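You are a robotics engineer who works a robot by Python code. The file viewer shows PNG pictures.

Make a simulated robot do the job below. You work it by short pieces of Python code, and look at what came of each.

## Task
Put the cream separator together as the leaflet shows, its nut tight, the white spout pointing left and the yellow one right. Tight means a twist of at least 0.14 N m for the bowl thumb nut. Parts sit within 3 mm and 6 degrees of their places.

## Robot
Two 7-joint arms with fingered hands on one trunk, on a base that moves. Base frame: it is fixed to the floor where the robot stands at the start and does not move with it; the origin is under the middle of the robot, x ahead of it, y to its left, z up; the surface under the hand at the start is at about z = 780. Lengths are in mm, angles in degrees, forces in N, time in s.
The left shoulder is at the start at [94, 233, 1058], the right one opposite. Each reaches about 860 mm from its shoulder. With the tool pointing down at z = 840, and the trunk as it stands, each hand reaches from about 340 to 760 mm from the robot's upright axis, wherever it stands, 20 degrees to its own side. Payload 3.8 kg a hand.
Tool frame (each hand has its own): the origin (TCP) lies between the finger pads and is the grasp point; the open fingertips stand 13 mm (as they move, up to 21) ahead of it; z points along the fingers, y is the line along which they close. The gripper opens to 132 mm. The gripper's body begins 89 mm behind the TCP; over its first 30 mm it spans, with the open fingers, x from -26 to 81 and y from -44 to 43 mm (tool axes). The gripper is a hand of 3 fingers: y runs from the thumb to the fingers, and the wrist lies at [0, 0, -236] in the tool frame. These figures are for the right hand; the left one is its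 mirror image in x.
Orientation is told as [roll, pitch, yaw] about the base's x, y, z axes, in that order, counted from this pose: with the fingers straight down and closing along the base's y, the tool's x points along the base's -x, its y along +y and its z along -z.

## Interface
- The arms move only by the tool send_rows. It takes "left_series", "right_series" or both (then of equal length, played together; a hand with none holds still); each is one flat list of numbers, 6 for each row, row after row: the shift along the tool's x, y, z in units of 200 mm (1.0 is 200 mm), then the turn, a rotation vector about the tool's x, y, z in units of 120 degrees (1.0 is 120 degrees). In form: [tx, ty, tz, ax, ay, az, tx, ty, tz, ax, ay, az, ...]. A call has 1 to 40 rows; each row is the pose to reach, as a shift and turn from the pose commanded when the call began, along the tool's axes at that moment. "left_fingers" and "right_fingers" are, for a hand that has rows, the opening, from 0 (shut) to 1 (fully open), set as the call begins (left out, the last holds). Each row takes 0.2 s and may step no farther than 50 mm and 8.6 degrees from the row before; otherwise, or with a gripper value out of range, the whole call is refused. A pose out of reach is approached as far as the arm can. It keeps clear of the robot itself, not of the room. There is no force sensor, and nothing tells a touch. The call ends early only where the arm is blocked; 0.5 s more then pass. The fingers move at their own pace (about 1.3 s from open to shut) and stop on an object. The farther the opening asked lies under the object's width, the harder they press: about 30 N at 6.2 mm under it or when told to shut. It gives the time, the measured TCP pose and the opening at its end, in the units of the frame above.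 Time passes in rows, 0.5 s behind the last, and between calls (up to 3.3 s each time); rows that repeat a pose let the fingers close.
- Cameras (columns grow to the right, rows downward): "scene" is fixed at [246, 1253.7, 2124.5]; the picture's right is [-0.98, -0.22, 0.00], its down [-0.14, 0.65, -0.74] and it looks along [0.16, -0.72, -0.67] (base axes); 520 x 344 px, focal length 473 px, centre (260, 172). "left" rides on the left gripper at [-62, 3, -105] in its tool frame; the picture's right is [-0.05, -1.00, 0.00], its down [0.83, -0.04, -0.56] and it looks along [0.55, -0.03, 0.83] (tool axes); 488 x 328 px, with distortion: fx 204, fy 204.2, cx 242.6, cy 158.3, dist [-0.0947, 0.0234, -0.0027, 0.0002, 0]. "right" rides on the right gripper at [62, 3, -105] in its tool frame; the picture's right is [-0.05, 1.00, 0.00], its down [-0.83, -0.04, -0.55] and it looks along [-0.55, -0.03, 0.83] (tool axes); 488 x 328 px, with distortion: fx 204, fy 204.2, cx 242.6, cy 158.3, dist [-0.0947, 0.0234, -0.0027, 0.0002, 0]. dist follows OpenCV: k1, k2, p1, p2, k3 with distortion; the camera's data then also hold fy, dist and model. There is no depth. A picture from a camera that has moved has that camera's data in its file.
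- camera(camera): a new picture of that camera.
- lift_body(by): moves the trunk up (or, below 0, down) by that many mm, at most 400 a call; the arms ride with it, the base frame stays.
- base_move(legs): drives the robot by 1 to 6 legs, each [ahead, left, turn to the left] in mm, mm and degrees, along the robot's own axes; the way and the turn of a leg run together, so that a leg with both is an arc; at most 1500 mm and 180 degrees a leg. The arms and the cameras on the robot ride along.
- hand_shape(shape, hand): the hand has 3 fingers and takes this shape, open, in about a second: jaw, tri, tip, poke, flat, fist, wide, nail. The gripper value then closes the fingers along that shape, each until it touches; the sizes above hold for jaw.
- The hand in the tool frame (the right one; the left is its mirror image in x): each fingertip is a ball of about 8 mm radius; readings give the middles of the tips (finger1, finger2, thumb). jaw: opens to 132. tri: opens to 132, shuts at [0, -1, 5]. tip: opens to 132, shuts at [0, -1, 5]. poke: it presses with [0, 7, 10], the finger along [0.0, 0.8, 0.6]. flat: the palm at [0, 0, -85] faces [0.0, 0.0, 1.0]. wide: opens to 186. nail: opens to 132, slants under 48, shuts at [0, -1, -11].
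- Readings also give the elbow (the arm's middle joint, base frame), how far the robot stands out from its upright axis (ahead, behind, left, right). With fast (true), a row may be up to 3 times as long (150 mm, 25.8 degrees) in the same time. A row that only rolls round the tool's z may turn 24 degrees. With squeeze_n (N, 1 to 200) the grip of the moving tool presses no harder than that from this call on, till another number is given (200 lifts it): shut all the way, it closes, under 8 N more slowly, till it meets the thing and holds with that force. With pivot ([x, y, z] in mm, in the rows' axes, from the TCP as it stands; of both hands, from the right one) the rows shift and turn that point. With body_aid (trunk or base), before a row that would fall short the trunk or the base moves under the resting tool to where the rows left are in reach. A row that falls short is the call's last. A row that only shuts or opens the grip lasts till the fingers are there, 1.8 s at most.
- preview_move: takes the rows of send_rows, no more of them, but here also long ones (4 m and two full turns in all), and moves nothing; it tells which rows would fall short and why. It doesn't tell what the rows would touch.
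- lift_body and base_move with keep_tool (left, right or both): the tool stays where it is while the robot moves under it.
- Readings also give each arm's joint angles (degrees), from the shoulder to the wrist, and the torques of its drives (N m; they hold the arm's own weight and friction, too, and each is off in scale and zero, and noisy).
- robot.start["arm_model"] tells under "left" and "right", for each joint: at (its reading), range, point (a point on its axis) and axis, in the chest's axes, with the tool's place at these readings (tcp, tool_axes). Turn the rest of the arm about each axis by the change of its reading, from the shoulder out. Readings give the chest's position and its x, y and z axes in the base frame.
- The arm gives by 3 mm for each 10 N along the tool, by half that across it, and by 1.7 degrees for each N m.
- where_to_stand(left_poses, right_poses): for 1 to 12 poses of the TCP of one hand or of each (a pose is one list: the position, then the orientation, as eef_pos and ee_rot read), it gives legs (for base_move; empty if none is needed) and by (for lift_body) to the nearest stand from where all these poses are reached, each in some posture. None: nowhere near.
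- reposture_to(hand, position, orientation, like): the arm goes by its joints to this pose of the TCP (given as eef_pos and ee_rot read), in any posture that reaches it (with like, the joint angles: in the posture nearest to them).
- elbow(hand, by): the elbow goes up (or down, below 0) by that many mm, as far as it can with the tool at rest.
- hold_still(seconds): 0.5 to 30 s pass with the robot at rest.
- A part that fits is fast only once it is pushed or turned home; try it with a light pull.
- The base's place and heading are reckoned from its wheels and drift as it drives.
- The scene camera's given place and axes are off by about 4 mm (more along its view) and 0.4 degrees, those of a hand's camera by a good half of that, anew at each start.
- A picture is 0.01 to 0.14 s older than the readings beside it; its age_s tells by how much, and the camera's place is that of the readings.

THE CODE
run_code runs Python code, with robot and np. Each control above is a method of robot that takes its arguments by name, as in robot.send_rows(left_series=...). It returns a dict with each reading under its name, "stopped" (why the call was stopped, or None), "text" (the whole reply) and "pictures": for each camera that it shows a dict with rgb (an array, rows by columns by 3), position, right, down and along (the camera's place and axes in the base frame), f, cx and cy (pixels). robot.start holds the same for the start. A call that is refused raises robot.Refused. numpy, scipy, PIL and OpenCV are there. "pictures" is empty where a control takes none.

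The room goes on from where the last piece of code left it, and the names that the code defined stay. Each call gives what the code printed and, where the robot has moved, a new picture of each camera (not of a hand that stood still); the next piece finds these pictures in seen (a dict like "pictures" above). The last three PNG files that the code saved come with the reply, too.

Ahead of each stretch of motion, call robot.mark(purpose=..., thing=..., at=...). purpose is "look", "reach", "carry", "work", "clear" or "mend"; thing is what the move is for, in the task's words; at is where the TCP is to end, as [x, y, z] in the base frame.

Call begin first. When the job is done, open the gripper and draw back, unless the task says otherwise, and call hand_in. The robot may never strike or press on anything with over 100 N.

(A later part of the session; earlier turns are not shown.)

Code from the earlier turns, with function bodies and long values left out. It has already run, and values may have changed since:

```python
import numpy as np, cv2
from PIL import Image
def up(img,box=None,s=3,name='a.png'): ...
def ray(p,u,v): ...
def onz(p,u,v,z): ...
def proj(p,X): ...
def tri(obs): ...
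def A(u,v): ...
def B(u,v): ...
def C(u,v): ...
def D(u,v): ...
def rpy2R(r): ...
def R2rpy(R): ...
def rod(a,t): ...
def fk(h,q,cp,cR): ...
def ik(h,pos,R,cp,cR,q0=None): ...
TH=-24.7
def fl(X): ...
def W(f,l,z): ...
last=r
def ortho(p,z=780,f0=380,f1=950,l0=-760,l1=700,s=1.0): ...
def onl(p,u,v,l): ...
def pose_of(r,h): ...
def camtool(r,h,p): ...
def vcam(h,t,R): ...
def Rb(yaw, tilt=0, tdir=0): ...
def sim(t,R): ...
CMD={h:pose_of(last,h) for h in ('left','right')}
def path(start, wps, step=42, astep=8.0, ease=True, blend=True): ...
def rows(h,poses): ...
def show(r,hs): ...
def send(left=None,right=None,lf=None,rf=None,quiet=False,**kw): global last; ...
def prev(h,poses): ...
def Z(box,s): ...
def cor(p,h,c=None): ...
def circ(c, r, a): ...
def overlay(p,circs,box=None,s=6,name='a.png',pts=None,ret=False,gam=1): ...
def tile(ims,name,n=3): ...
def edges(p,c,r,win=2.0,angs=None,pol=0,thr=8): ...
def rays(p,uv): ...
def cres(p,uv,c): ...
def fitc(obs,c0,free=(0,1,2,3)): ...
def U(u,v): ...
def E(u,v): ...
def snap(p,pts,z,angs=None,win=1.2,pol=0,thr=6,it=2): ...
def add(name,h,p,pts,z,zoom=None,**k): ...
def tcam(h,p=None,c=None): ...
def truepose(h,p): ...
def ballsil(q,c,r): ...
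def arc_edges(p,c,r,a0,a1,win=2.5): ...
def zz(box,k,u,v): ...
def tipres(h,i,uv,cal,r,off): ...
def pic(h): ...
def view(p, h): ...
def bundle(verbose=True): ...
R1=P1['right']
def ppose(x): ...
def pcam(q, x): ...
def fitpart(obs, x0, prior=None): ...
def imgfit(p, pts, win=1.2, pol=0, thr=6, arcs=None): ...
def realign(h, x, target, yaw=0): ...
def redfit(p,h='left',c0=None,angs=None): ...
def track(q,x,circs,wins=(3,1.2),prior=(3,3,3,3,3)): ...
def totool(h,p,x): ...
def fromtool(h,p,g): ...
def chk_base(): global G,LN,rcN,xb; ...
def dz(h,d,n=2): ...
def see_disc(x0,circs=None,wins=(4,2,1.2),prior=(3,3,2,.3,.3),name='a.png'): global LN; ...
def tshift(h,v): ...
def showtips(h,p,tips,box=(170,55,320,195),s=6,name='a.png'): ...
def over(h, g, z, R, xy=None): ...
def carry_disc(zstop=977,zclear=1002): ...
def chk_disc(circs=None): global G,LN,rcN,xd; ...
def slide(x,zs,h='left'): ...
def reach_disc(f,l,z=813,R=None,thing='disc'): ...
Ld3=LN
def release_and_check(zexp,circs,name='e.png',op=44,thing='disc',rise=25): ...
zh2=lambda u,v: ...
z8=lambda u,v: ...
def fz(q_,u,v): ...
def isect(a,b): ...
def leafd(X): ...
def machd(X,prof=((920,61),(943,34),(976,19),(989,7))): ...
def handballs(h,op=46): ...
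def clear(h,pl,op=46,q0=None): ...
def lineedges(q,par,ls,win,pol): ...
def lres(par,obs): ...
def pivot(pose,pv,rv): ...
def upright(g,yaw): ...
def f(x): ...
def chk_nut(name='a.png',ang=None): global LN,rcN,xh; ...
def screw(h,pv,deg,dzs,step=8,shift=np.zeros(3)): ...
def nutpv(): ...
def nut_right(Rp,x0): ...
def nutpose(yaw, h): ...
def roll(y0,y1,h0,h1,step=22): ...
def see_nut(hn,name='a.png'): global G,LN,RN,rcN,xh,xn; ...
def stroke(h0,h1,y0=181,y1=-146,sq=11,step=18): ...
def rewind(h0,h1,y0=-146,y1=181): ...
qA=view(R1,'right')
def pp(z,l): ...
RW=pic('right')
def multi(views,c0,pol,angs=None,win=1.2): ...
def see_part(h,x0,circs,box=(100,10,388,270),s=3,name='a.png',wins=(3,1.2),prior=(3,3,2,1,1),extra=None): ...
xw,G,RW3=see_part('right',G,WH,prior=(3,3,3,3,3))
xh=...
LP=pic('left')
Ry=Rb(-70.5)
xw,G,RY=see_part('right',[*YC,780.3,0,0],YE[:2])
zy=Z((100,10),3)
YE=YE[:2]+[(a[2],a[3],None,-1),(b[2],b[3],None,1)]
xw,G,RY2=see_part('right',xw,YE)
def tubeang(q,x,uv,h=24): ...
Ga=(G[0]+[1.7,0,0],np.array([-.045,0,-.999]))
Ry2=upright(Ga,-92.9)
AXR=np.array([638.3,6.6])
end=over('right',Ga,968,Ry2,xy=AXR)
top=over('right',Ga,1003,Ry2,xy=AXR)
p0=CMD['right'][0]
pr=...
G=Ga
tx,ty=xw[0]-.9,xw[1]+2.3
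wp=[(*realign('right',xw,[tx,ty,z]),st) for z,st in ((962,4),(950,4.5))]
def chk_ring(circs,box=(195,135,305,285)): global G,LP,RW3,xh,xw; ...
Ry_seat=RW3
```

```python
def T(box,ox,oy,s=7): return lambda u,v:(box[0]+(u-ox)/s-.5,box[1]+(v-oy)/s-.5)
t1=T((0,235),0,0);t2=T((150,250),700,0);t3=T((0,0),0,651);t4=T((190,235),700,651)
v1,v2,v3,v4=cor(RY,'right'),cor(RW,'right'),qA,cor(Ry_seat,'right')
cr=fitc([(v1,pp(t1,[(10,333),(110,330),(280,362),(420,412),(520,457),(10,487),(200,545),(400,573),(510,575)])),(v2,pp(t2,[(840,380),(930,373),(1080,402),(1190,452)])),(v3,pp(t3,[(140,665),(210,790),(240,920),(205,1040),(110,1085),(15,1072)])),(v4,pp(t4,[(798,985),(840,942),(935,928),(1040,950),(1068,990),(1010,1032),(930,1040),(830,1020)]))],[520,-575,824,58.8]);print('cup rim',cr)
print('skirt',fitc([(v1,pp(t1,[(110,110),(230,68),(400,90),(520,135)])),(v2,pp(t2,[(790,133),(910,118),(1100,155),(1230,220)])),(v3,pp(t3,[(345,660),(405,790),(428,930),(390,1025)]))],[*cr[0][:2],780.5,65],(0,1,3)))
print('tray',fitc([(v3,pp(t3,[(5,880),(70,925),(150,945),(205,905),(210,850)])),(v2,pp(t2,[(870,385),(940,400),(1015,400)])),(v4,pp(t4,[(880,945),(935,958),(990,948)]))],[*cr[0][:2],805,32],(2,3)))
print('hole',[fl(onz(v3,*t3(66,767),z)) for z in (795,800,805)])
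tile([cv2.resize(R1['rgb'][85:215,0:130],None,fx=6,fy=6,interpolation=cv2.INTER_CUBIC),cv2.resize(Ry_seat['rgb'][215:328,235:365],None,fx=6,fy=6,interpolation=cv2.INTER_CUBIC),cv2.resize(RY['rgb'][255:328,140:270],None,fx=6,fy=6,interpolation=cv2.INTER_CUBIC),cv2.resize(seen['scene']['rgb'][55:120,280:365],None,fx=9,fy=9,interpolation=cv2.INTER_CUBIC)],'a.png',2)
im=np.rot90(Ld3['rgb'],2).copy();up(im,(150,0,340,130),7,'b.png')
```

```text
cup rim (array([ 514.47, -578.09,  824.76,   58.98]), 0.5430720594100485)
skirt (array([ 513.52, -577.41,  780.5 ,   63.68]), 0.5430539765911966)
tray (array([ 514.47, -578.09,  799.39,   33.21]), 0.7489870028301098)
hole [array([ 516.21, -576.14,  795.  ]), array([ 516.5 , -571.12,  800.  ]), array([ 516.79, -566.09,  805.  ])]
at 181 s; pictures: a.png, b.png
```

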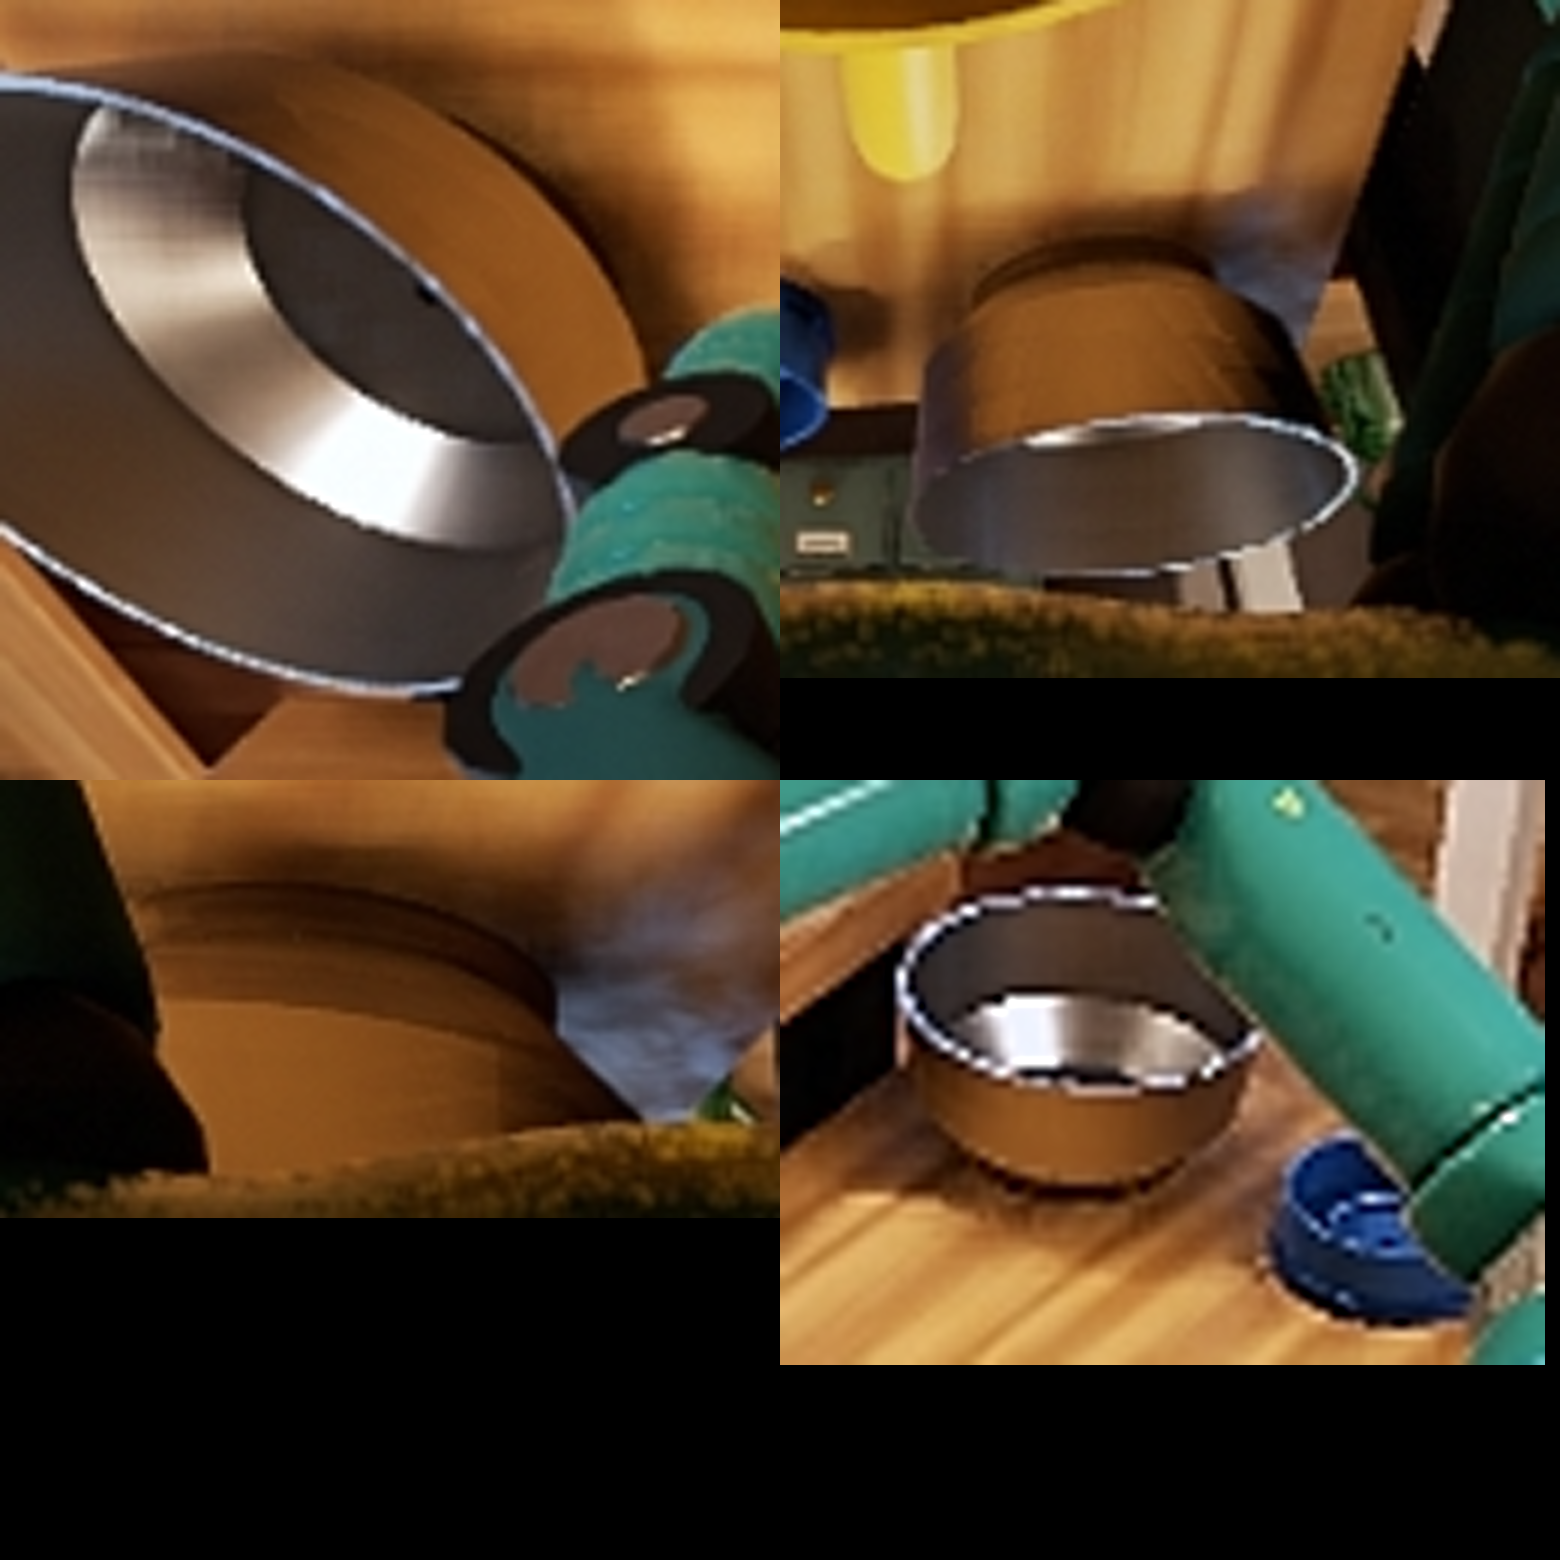

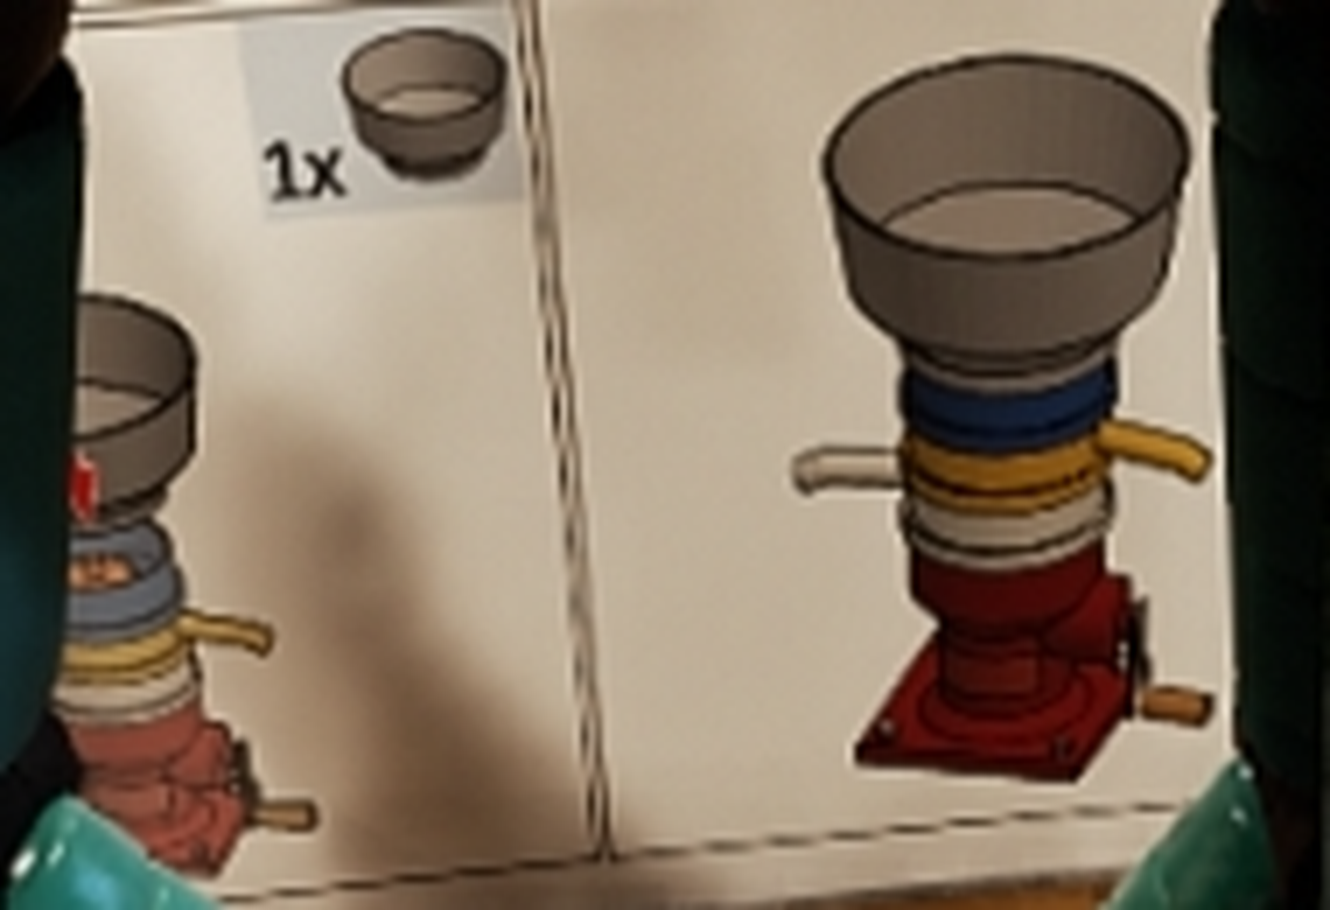

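```python
ta=T((0,85),0,0,6);tb=T((235,215),780,0,6)
tr=fitc([(qA,pp(ta,[(10,80),(120,98),(280,175),(430,285),(540,430),(570,510),(10,535),(160,628),(300,680),(430,692)])),(v4,pp(tb,[(945,468),(1060,428),(1210,417),(1320,435),(1353,468),(1300,525),(1150,572),(1070,571),(915,515)]))],[715,-575,870,90]);print('tank rim',tr)
print('knee in',fitc([(qA,pp(ta,[(100,105),(72,180),(110,320),(220,440),(380,530),(500,550)]))],[*tr[0][:2],820,80],(2,3)))
print('floor',fitc([(qA,pp(ta,[(250,180),(245,240),(300,350),(400,420),(500,443)]))],[*tr[0][:2],795,55],(2,3)))
print('foot',fitc([(v4,pp(tb,[(975,295),(1030,255),(1120,235),(1200,250)])),(v1,pp(T((140,255),0,780,6),[(150,890),(280,878),(420,903),(530,960)]))],[*tr[0][:2],780.5,65],(0,1,3)))
p,R=CMD['right']
robot.mark(purpose='clear',thing='yellow spout',at=[float(x) for x in p+[0,0,40]])
r=send(right=[(p+[0,0,1.5],R),(p+[0,0,2],R),(p+[0,0,10],R),(p+[0,0,35],R)],rf=1.0,quiet=True)
RYs=pic('right');qR=cor(RYs,'right')
xs,pts=track(qR,[638.3,5.5,948,0,0],YE,wins=(3,1.2),prior=(2,2,2,1,1))
CC=np.array([514.3,-577.8]);Rc=Rb(-60);tc=W(*CC,815)
pr=path(CMD['right'],[(W(632,-30,1030),Rb(-90),34),(W(580,-300,1005),Rb(-75)),(W(525,-545,925),Rb(-62)),(tc+[0,0,45],Rc),(tc,Rc,16)],step=42)
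print(prev('right',pr))
robot.mark(purpose='reach',thing='blue float chamber',at=[float(x) for x in tc])
r=send(right=pr)
xw,G,RC=see_part('right',[*CC,780.3,0,0],[(43.7,60.75,None,np.array([1.,0,-1])),(43.7,56.85,None,1)],wins=(4,1.2))
```

```text
tank rim (array([ 718.91, -578.53,  879.47,  103.48]), 0.5432774951262033)
knee in (array([ 718.91, -578.53,  819.63,   90.47]), 0.10700209194289081)
floor (array([ 718.91, -578.53,  794.77,   59.08]), 0.2841122449044091)
foot (array([ 714.58, -570.1 ,  780.5 ,   62.64]), 0.3333126787597881)
part [637.22   4.45 948.3    0.32  -0.06] [(52, 0.24), (58, 0.15), (60, 0.1), (60, 0.11)]
every row is in reach
right fingertips at the last pose, as now bent (base frame): [[298.0, -721.0, 811.0], [300.0, -745.0, 810.0], [150.0, -747.0, 812.0]]
right fl [ 511.22 -576.85  815.1 ] rpy [ -0.2   0.1 -85. ] w 131.6 err(fl) [-3.08  0.95  0.1 ] rot [ 0.08  0.21 -0.3 ]
  q [128.4, 129.4, -113.7, 101.2, 98.7, -77.7, -31.3] tau [1.99, -3.15, 4.64, -1.27, 0.03, 0.02, 0.09]
  tips [[11.1, 74.5, 3.9], [-11.6, 74.1, 5.5], [-0.3, -74.7, 3.8]]
stopped None t 186.6 base [132.9, -51.8, -21.4] chest [178.3, -73.2, 1046.5]
part [ 515.03 -577.21  779.07    0.16    0.3 ] [(55, 0.28), (51, 0.27)]
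in tool (array([-0.67,  4.3 , 34.93]), array([ 0.,  0., -1.]))
a.png box (100, 10, 388, 270) s 3
at 187 s; pictures: scene, right, a.png
```

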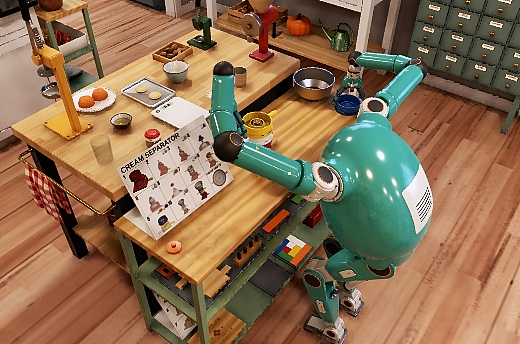

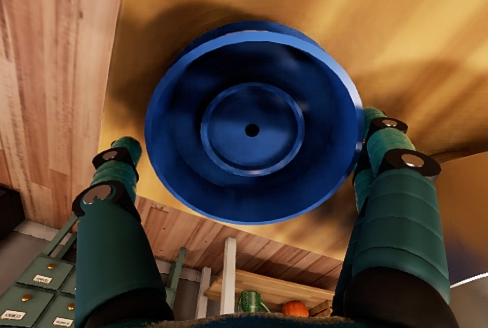

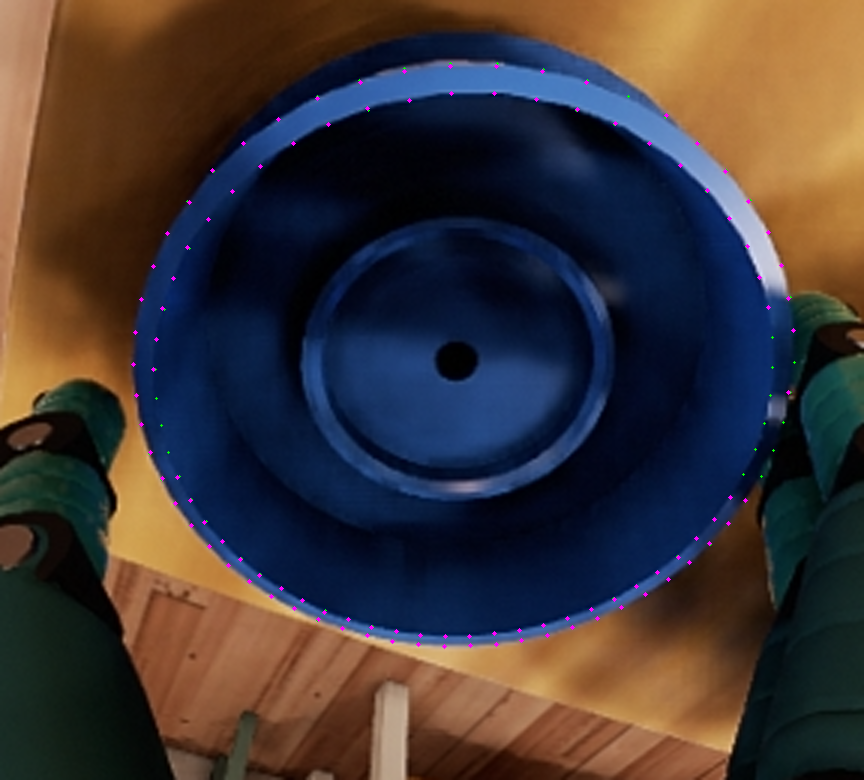

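```python
import inspect
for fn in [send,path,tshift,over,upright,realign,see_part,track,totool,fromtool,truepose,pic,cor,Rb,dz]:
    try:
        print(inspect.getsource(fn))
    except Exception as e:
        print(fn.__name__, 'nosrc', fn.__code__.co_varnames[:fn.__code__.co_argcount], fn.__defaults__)
print(G, xw)
print({h:(fl(CMD[h][0])) for h in CMD})
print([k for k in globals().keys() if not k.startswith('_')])
```

```text
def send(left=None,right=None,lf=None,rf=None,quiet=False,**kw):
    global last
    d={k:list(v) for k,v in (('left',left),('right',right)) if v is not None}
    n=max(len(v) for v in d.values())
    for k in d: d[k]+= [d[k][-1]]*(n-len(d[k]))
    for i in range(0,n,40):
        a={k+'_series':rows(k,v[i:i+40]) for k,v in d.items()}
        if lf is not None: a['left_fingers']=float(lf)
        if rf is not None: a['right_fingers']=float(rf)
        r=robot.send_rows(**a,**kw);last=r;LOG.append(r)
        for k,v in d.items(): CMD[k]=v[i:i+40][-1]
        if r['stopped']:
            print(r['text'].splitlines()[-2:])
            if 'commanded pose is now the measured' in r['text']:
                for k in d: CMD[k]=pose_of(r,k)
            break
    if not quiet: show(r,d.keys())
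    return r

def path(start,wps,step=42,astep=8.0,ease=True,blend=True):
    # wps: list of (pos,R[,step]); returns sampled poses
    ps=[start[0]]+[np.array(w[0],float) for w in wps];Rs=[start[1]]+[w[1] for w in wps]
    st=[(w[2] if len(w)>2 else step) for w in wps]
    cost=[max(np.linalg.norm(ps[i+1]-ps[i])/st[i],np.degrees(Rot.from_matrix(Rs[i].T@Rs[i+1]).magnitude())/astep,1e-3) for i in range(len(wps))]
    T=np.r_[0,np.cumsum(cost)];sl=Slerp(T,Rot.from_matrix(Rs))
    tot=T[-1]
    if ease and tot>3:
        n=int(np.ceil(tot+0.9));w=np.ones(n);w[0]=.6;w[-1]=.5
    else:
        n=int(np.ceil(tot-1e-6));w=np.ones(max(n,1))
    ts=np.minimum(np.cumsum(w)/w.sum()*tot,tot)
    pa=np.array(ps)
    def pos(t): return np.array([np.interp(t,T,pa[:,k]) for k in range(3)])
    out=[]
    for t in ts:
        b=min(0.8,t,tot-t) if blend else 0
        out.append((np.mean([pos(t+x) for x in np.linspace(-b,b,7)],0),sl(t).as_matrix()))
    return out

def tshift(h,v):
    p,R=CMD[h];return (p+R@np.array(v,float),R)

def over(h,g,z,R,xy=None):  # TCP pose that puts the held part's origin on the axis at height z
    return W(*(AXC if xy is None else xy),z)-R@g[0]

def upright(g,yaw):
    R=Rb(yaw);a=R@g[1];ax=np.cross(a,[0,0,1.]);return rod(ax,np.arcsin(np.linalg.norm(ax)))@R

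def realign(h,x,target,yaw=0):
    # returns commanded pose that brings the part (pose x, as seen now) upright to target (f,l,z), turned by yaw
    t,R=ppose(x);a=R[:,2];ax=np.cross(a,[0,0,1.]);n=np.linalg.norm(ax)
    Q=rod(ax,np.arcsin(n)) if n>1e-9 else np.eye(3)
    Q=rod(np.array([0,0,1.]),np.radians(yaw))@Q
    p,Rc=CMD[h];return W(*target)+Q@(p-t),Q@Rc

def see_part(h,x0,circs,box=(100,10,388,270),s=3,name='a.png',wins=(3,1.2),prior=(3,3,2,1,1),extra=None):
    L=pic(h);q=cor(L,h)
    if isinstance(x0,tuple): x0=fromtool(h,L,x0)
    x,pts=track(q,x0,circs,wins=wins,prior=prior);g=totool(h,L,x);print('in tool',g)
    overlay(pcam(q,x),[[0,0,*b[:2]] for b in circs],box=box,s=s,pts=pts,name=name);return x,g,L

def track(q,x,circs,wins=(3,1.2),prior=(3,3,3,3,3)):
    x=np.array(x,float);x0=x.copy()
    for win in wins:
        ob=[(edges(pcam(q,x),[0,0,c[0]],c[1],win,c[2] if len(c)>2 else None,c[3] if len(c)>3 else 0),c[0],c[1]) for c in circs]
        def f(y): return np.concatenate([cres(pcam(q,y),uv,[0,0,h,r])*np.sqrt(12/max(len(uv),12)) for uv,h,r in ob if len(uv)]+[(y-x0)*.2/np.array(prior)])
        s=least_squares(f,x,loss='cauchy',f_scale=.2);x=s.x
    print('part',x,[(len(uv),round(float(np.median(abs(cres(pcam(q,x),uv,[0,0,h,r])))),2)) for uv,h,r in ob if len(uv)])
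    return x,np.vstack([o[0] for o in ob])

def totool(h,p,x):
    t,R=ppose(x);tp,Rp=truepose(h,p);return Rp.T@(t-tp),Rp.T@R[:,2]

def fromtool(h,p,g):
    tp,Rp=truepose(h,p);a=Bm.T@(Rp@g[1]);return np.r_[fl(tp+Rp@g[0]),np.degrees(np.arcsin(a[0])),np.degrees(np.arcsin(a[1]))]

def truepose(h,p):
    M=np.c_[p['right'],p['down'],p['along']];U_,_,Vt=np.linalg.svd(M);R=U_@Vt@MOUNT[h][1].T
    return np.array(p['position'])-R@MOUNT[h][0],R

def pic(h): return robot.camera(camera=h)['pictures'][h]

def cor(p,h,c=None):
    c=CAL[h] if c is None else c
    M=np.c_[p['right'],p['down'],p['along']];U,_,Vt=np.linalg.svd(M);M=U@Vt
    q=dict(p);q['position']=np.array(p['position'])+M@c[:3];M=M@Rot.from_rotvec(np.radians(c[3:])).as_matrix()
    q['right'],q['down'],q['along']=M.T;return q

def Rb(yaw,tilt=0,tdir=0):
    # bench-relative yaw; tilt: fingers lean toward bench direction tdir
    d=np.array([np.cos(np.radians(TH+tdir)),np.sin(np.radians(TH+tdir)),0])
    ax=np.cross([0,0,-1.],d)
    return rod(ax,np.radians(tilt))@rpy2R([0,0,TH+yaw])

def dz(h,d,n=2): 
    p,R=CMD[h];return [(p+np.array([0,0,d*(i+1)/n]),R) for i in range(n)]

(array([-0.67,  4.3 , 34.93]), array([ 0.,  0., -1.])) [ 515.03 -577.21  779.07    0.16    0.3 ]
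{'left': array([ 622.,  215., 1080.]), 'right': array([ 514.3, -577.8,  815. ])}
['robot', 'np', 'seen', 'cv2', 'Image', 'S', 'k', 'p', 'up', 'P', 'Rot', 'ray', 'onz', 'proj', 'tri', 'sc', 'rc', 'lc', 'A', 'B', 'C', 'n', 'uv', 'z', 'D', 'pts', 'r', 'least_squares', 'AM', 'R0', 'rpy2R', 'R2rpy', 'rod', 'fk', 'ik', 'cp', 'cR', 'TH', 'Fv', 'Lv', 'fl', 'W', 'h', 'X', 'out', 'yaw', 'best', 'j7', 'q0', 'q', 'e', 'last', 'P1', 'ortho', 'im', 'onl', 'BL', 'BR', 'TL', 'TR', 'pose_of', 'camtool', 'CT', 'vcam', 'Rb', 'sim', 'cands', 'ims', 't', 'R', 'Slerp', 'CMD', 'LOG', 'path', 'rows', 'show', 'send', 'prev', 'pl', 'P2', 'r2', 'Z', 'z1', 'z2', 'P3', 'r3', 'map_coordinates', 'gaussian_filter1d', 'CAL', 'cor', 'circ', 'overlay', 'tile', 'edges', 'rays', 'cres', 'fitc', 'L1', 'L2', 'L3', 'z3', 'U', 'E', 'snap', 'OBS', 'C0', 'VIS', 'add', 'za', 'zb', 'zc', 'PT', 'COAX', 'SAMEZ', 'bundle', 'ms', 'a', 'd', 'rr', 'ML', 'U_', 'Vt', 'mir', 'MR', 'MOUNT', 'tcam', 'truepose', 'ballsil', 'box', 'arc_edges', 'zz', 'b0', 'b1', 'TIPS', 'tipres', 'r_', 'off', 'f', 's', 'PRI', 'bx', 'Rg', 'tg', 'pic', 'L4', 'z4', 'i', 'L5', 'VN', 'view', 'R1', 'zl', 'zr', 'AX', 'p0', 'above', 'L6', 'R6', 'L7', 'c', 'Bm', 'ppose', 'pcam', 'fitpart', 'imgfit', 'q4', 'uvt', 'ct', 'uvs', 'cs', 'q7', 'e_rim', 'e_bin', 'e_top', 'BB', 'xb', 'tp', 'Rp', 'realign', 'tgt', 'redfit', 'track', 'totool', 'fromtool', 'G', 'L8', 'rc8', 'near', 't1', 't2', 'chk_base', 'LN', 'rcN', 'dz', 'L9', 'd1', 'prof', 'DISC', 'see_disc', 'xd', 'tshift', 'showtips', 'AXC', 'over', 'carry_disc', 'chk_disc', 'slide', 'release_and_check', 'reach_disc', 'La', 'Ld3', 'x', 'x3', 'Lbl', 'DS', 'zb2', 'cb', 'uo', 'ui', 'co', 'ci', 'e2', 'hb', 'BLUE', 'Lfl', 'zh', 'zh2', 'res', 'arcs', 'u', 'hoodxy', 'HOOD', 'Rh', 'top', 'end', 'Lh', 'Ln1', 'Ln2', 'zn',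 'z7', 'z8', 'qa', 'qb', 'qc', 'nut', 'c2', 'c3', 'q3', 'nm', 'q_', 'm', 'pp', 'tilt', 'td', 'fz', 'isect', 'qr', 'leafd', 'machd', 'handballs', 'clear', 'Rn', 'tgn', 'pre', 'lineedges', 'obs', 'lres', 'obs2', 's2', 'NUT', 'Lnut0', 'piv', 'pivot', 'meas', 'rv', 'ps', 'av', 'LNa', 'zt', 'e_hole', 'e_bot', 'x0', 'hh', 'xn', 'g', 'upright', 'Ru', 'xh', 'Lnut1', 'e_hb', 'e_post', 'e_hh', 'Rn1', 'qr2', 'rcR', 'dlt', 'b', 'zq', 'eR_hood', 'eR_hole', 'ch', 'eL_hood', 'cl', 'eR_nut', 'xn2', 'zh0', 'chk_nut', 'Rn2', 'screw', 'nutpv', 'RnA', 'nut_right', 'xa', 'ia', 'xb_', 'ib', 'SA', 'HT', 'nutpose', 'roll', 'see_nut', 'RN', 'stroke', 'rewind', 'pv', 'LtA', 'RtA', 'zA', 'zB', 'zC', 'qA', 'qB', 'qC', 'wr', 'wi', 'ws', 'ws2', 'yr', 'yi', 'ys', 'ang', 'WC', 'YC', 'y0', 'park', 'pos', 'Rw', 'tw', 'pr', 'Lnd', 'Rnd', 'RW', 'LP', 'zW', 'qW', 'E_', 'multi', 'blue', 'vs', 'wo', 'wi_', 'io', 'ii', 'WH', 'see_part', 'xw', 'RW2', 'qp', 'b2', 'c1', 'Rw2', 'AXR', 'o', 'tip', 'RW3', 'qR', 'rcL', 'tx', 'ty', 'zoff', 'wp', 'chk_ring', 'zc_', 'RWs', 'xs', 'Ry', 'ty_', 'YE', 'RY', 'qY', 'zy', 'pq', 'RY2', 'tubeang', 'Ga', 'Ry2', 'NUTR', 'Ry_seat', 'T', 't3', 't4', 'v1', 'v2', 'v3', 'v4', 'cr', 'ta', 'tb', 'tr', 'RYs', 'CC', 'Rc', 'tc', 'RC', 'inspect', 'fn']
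at 187 s; pictures: none, as the robot has not moved
```

```python
a=pic('left');b=pic('right');c=robot.camera(camera='scene')['pictures']['scene']
Image.fromarray(cv2.resize(a['rgb'],None,fx=2,fy=2,interpolation=cv2.INTER_CUBIC)).save('l.png')
Image.fromarray(cv2.resize(b['rgb'],None,fx=2,fy=2,interpolation=cv2.INTER_CUBIC)).save('r.png')
Image.fromarray(cv2.resize(c['rgb'],None,fx=2,fy=2,interpolation=cv2.INTER_CUBIC)).save('s.png')
print(last['text'])
```

```text
clock: 186.6
left_eef_pos: [652.8, -64.7, 1079.0]
left_ee_rot: [0.0, 0.0, 65.4]
left_gripper_width: 131.8
left_shape: jaw
left_fingertips: [[-12.1, 73.7, 4.8], [12.0, 74.7, 5.5], [0.4, -75.2, 4.5]]
left_joint angles: [151.5, 70.6, -89.7, 92.8, -58.0, 103.1, 53.1]
left_joint torques: [11.97, 0.64, 5.83, -2.65, 0.16, 0.03, 0.0]
left_elbow: [566.3, 205.8, 1232.9]
right_eef_pos: [223.4, -737.7, 815.1]
right_ee_rot: [-0.2, 0.1, -85.0]
right_gripper_width: 131.6
right_shape: jaw
right_fingertips: [[11.1, 74.5, 3.9], [-11.6, 74.1, 5.5], [-0.3, -74.7, 3.8]]
right_joint angles: [128.4, 129.4, -113.7, 101.2, 98.7, -77.7, -31.3]
right_joint torques: [1.99, -3.15, 4.64, -1.27, 0.03, 0.02, 0.09]
right_elbow: [-25.5, -580.9, 1110.9]
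right joints allow a turn about the tool's z of: [200.0, -140.0]
trunk travel left (down, up): [-350.0, 132.0]
robot x, y, heading: [132.9, -51.8, -21.4]
stands out: [571.0, 280.0, 478.0, 649.0]
chest position: [178.3, -73.2, 1046.5]
chest axes: [[0.81, -0.3229, -0.4896], [0.3703, 0.9289, 0.0], [0.4548, -0.1813, 0.872]]
at 187 s; pictures: l.png, r.png, s.png
```

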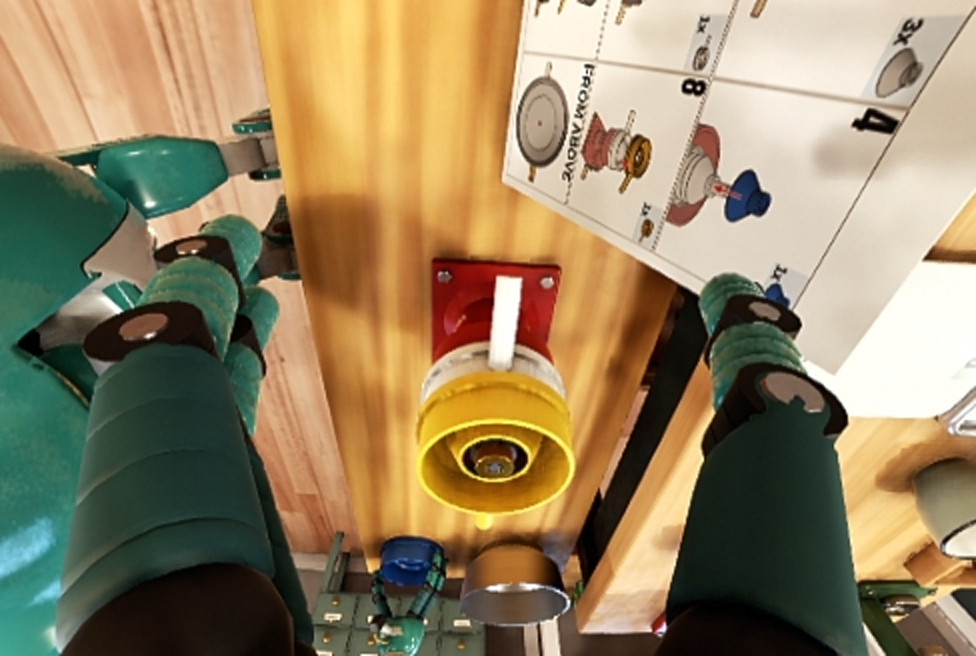

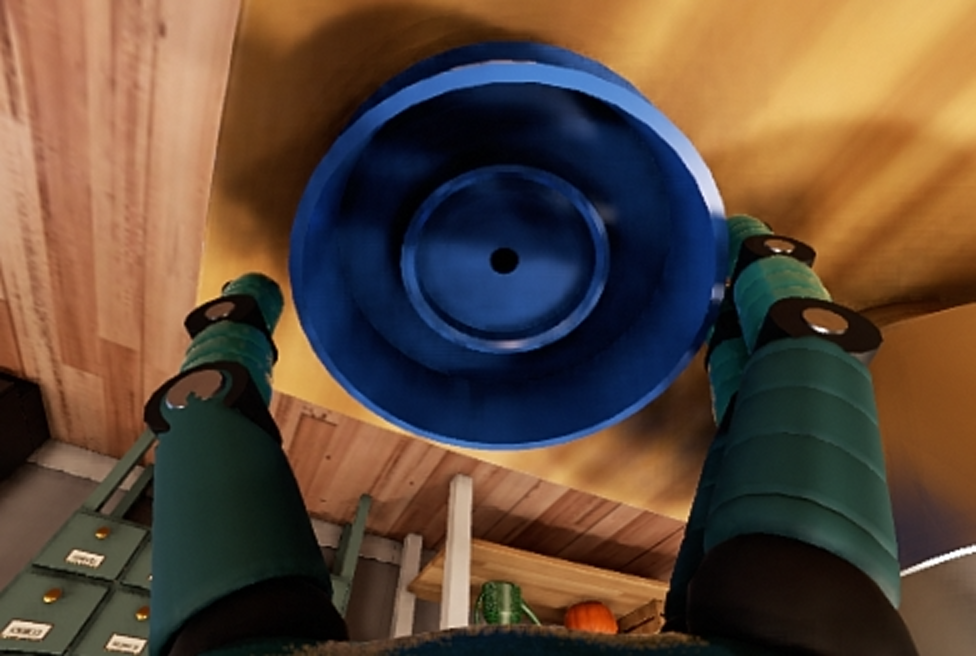

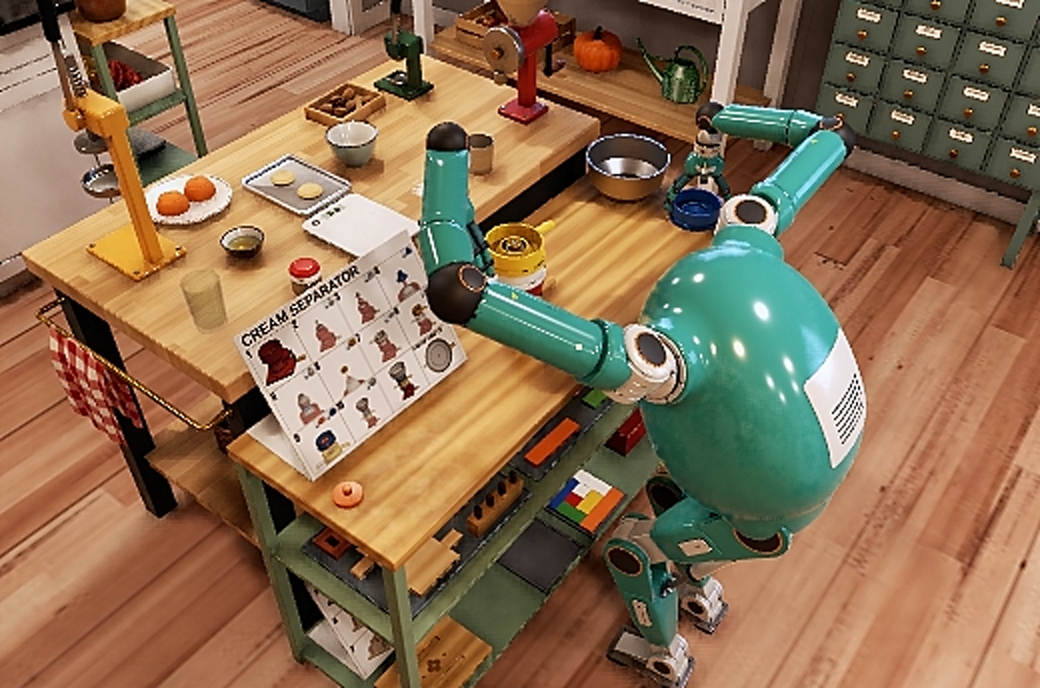

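```python
CUP=[(43.7,60.75,None,np.array([1.,0,-1])),(43.7,56.85,None,1)]
print(CC if 'CC' in globals() else None)
t=tshift('right',G[0]-np.array([0,0,34.5]))
print(fl(t[0]))
r=send(right=[t,t,t],rf=0,squeeze_n=16)
xw,G,RC2=see_part('right',xw,CUP,box=(120,10,388,240),s=3)
```

```text
[ 514.3 -577.8]
[ 518.36 -576.23  814.57]
right fl [ 515.99 -574.55  815.2 ] rpy [ -0.3   0.1 -85. ] w 115.8 err(fl) [-2.37  1.68  0.63] rot [ 0.07  0.31 -0.3 ]
  q [128.3, 128.4, -113.8, 100.7, 98.9, -77.5, -30.8] tau [2.84, -2.71, 4.68, -0.96, -0.01, 0.08, 0.12]
  tips [[12.0, 65.1, 4.8], [-11.9, 65.6, 5.6], [0.1, -68.9, 3.8]]
stopped None t 187.7 base [132.9, -51.8, -21.4] chest [178.3, -73.2, 1046.5]
part [ 514.38 -576.19  779.33    0.2     0.3 ] [(59, 0.21), (50, 0.25)]
in tool (array([ 0.46, -2.02, 34.79]), array([ 0.,  0., -1.]))
a.png box (120, 10, 388, 240) s 3
at 188 s; pictures: scene, right, a.png
```

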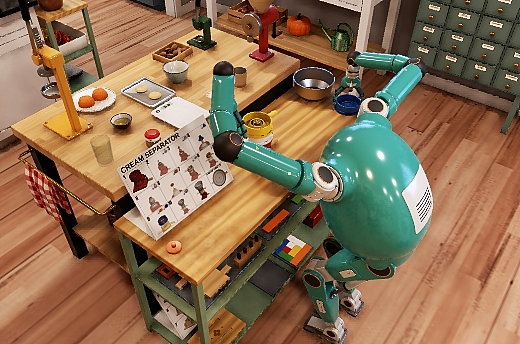

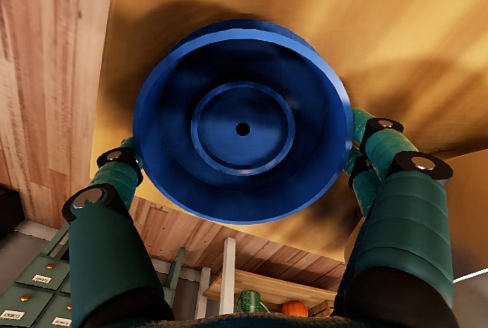

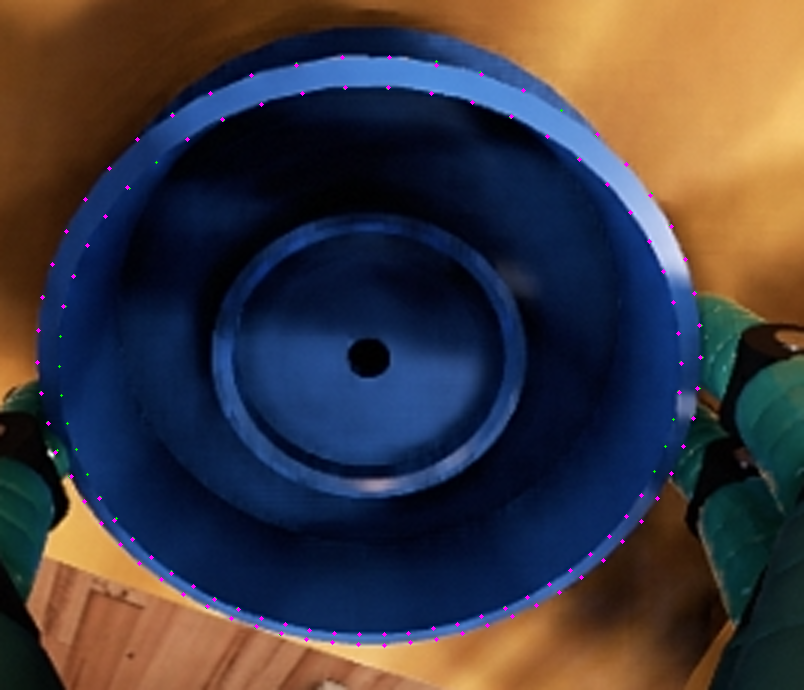

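```python
print(R2rpy(Ry_seat), TH)
for yw in (-60,-40,-20):
    Rc2=upright(G,yw)
    p0=CMD['right'][0]
    pl=path(CMD['right'],[(p0+[0,0,35],CMD['right'][1],30),(W(530,-480,960),upright(G,-60+(yw+60)*.25)),(W(600,-190,1055),upright(G,-60+(yw+60)*.8)),(over('right',G,1012,Rc2,xy=AXR),Rc2),(over('right',G,1002,Rc2,xy=AXR),Rc2,12)])
    print(yw,len(pl));clear('right',pl[::3]+pl[-1:],op=116)
```

```text
Traceback (most recent call last):
  File "code111", line 1, in <module>
    print(R2rpy(Ry_seat), TH)
          ~~~~~^^^^^^^^^
  File "code4", line 6, in R2rpy
    def R2rpy(R): return Rot.from_matrix(R@R0.T).as_euler('xyz',degrees=True)
                                         ~^~~~~
ValueError: matmul: Input operand 0 does not have enough dimensions (has 0, gufunc core with signature (n?,k),(k,m?)->(n?,m?) requires 1)
at 188 s; pictures: none, as the robot has not moved
```

```python
print(Ry_seat)
for yw in (-60,-40,-20):
    Rc2=upright(G,yw)
    p0=CMD['right'][0]
    pl=path(CMD['right'],[(p0+[0,0,35],CMD['right'][1],30),(W(530,-480,960),upright(G,-60+(yw+60)*.25)),(W(600,-190,1055),upright(G,-60+(yw+60)*.8)),(over('right',G,1012,Rc2,xy=AXR),Rc2),(over('right',G,1002,Rc2,xy=AXR),Rc2,12)])
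    print(yw,len(pl));clear('right',pl[::3]+pl[-1:],op=116)
```

```text
{'position': array([ 615.7, -204.5, 1084.7]), 'right': array([ 0.86, -0.51,  0.  ]), 'down': array([-0.41, -0.69,  0.59]), 'along': array([-0.3 , -0.51, -0.81]), 'f': 204.0, 'cx': 242.6, 'cy': 158.3, 'fy': 204.2, 'dist': array([-0.09,  0.02, -0.  ,  0.  ,  0.  ]), 'model': 'radial', 'age_s': 0.05, 'rgb': array([[[199, 154, 113],
        [195, 149, 108],
        [192, 144, 103],
        ...,
        [ 95,  43,  12],
        [ 97,  45,  14],
        [ 97,  46,  15]],

       [[200, 155, 115],
        [197, 152, 111],
        [194, 146, 106],
        ...,
        [ 97,  45,  14],
        [ 99,  47,  16],
        [ 99,  47,  15]],

       [[202, 158, 118],
        [198, 153, 113],
        [197, 149, 110],
        ...,
        [100,  47,  16],
        [ 98,  45,  14],
        [ 97,  45,  13]],

       ...,

       [[103,  92,  91],
        [ 88,  76,  74],
        [ 80,  67,  64],
        ...,
        [171, 153, 137],
        [174, 156, 140],
        [179, 160, 144]],

       [[ 78,  62,  55],
        [ 78,  61,  53],
        [ 77,  59,  51],
        ...,
        [170, 155, 141],
        [172, 156, 143],
        [175, 158, 144]],

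       [[ 83,  65,  55],
        [ 83,  64,  53],
        [ 81,  62,  52],
        ...,
        [ 73,  59,  48],
        [ 81,  66,  56],
        [ 91,  75,  65]]], shape=(328, 488, 3), dtype=uint8)}
-60 19
[ 518. -576.  832.] leaf hand/arm 676.0 747.0 mach 450.0 520.0 fmax 620.0 q [ 129.  129. -111.  100.   99.  -80.  -31.] 0.0
[ 526. -511.  924.] leaf hand/arm 617.0 700.0 mach 389.0 493.0 fmax 628.0 q [134. 128. -97. 108. 102. -97. -19.] 0.0
[ 547. -410.  983.] leaf hand/arm 520.0 613.0 mach 298.0 438.0 fmax 649.0 q [ 140.  117.  -90.  114.  110. -105.    1.] 0.0
[ 575. -295. 1021.] leaf hand/arm 409.0 515.0 mach 207.0 369.0 fmax 676.0 q [ 145.  100.  -87.  114.  117. -104.   21.] 0.0
[ 602. -180. 1053.] leaf hand/arm 298.0 427.0 mach 136.0 317.0 fmax 704.0 q [ 148.   79.  -86.  106.  122. -102.   33.] 0.0
[ 627.  -59. 1050.] leaf hand/arm 180.0 331.0 mach 59.0 269.0 fmax 728.0 q [149.  59. -87.  94. 122. -97.  40.] 0.0
[ 640.    7. 1037.] leaf hand/arm 115.0 280.0 mach 64.0 244.0 fmax 742.0 q [148.  48. -87.  84. 121. -95.  42.] 0.0
[ 640.    7. 1037.] leaf hand/arm 115.0 280.0 mach 64.0 244.0 fmax 742.0 q [148.  48. -87.  84. 121. -95.  42.] 0.0
-40 19
[ 518. -576.  832.] leaf hand/arm 676.0 747.0 mach 450.0 520.0 fmax 620.0 q [ 129.  129. -111.  100.   99.  -80.  -31.] 0.0
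[ 526. -511.  924.] leaf hand/arm 614.0 700.0 mach 385.0 493.0 fmax 626.0 q [134. 128. -97. 108. 102. -97. -22.] 0.0
[ 547. -410.  983.] leaf hand/arm 514.0 613.0 mach 290.0 438.0 fmax 643.0 q [ 140.  117.  -90.  114.  110. -105.   -6.] 0.0
[ 575. -295. 1021.] leaf hand/arm 400.0 515.0 mach 196.0 369.0 fmax 667.0 q [ 145.  100.  -87.  114.  117. -104.    9.] 0.0
[ 602. -180. 1053.] leaf hand/arm 289.0 426.0 mach 122.0 317.0 fmax 691.0 q [ 148.   79.  -86.  106.  122. -102.   17.] 0.0
[ 627.  -59. 1050.] leaf hand/arm 175.0 331.0 mach 50.0 268.0 fmax 713.0 q [148.  59. -86.  94. 121. -98.  22.] 0.0
[ 640.    8. 1037.] leaf hand/arm 114.0 279.0 mach 64.0 243.0 fmax 725.0 q [147.  47. -86.  84. 120. -96.  22.] 0.0
[ 640.    8. 1037.] leaf hand/arm 114.0 279.0 mach 64.0 243.0 fmax 725.0 q [147.  47. -86.  84. 120. -96.  22.] 0.0
-20 19
[ 518. -576.  832.] leaf hand/arm 676.0 747.0 mach 450.0 520.0 fmax 620.0 q [ 129.  129. -111.  100.   99.  -80.  -31.] 0.0
[ 526. -511.  924.] leaf hand/arm 610.0 700.0 mach 381.0 493.0 fmax 623.0 q [134. 128. -97. 108. 102. -98. -26.] 0.0
[ 547. -409.  983.] leaf hand/arm 508.0 613.0 mach 283.0 438.0 fmax 637.0 q [ 140.  117.  -90.  114.  110. -105.  -14.] 0.0
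[ 575. -295. 1021.] leaf hand/arm 396.0 515.0 mach 189.0 369.0 fmax 655.0 q [ 145.  100.  -87.  114.  117. -104.   -3.] 0.0
[ 602. -179. 1053.] leaf hand/arm 289.0 426.0 mach 113.0 317.0 fmax 672.0 q [ 148.   79.  -85.  106.  121. -102.    1.] 0.0
[ 626.  -58. 1050.] leaf hand/arm 175.0 331.0 mach 48.0 268.0 fmax 690.0 q [148.  59. -85.  94. 121. -98.   3.] 0.0
[ 639.    8. 1037.] leaf hand/arm 117.0 279.0 mach 64.0 243.0 fmax 699.0 q [147.  47. -86.  84. 120. -96.   2.] 0.0
[ 639.    8. 1037.] leaf hand/arm 117.0 279.0 mach 64.0 243.0 fmax 699.0 q [147.  47. -86.  84. 120. -96.   2.] 0.0
at 188 s; pictures: none, as the robot has not moved
```

```python
yw=-40
Rc2=upright(G,yw);p0=CMD['right'][0]
LP0=pic('left')
pl=path(CMD['right'],[(p0+[0,0,35],CMD['right'][1],30),(W(530,-480,960),upright(G,-55)),(W(600,-190,1058),upright(G,-44)),(over('right',G,1016,Rc2,xy=AXR),Rc2),(over('right',G,1003,Rc2,xy=AXR),Rc2,12)])
robot.mark(purpose='carry',thing='blue float chamber',at=[float(v) for v in over('right',G,984,Rc2,xy=AXR)])
r=send(right=pl)
xw,G,RC3=see_part('right',G,CUP,box=(120,10,388,240),s=3,prior=(3,3,3,3,3))
LP=pic('left');qp=cor(LP,'left')
# yellow before (same left camera pose) and cup now
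xy_,pts0=track(cor(LP0,'left'),[638.9,6.3,948.2,0,0],[(43.7,60.75,None,0),(43.7,56.85,None,0)],wins=(1.5,1.),prior=(2,2,.01,.3,.3))
xl,pts=track(qp,xw,CUP,wins=(2,1.),prior=(2,2,.01,.5,.5))
tile([overlay(pcam(cor(LP0,'left'),xy_),[[0,0,43.7,60.75]],box=(195,160,305,300),s=6,pts=pts0,ret=True),overlay(pcam(qp,xl),[[0,0,43.7,60.75],[0,0,0,65.2]],box=(195,160,305,300),s=6,pts=pts,ret=True)],'c.png')
print(LP0['position'],LP['position'])
```

```text
right fl [ 640.22    4.43 1037.  ] rpy [  0.    0.2 -64.9] w 115.2 err(fl) [ 0.24 -3.39 -0.79] rot [ 0.11  0.06 -0.2 ]
  q [146.1, 48.0, -85.6, 85.3, 119.6, -95.7, 22.3] tau [19.88, 4.06, 4.59, -2.05, -0.12, 0.09, 0.09]
  tips [[12.2, 64.2, 5.8], [-11.6, 64.4, 5.7], [0.5, -64.9, 5.8]]
stopped None t 192.0 base [132.9, -51.8, -21.4] chest [178.8, -72.6, 1050.4]
part [ 639.18    3.21 1001.02   -0.27    0.52] [(53, 0.27), (55, 0.32)]
in tool (array([-0.11, -0.73, 35.41]), array([ 0.01,  0.  , -1.  ]))
a.png box (120, 10, 388, 240) s 3
part [638.98   6.44 948.2   -0.    -0.8 ] [(44, 0.15), (60, 0.21)]
part [ 639.8     5.   1001.02   -0.47   -0.31] [(40, 0.44), (41, 0.24)]
[ 677.    -7.3 1184. ] [ 676.9   -7.4 1184. ]
at 192 s; pictures: scene, right, a.png, c.png
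```

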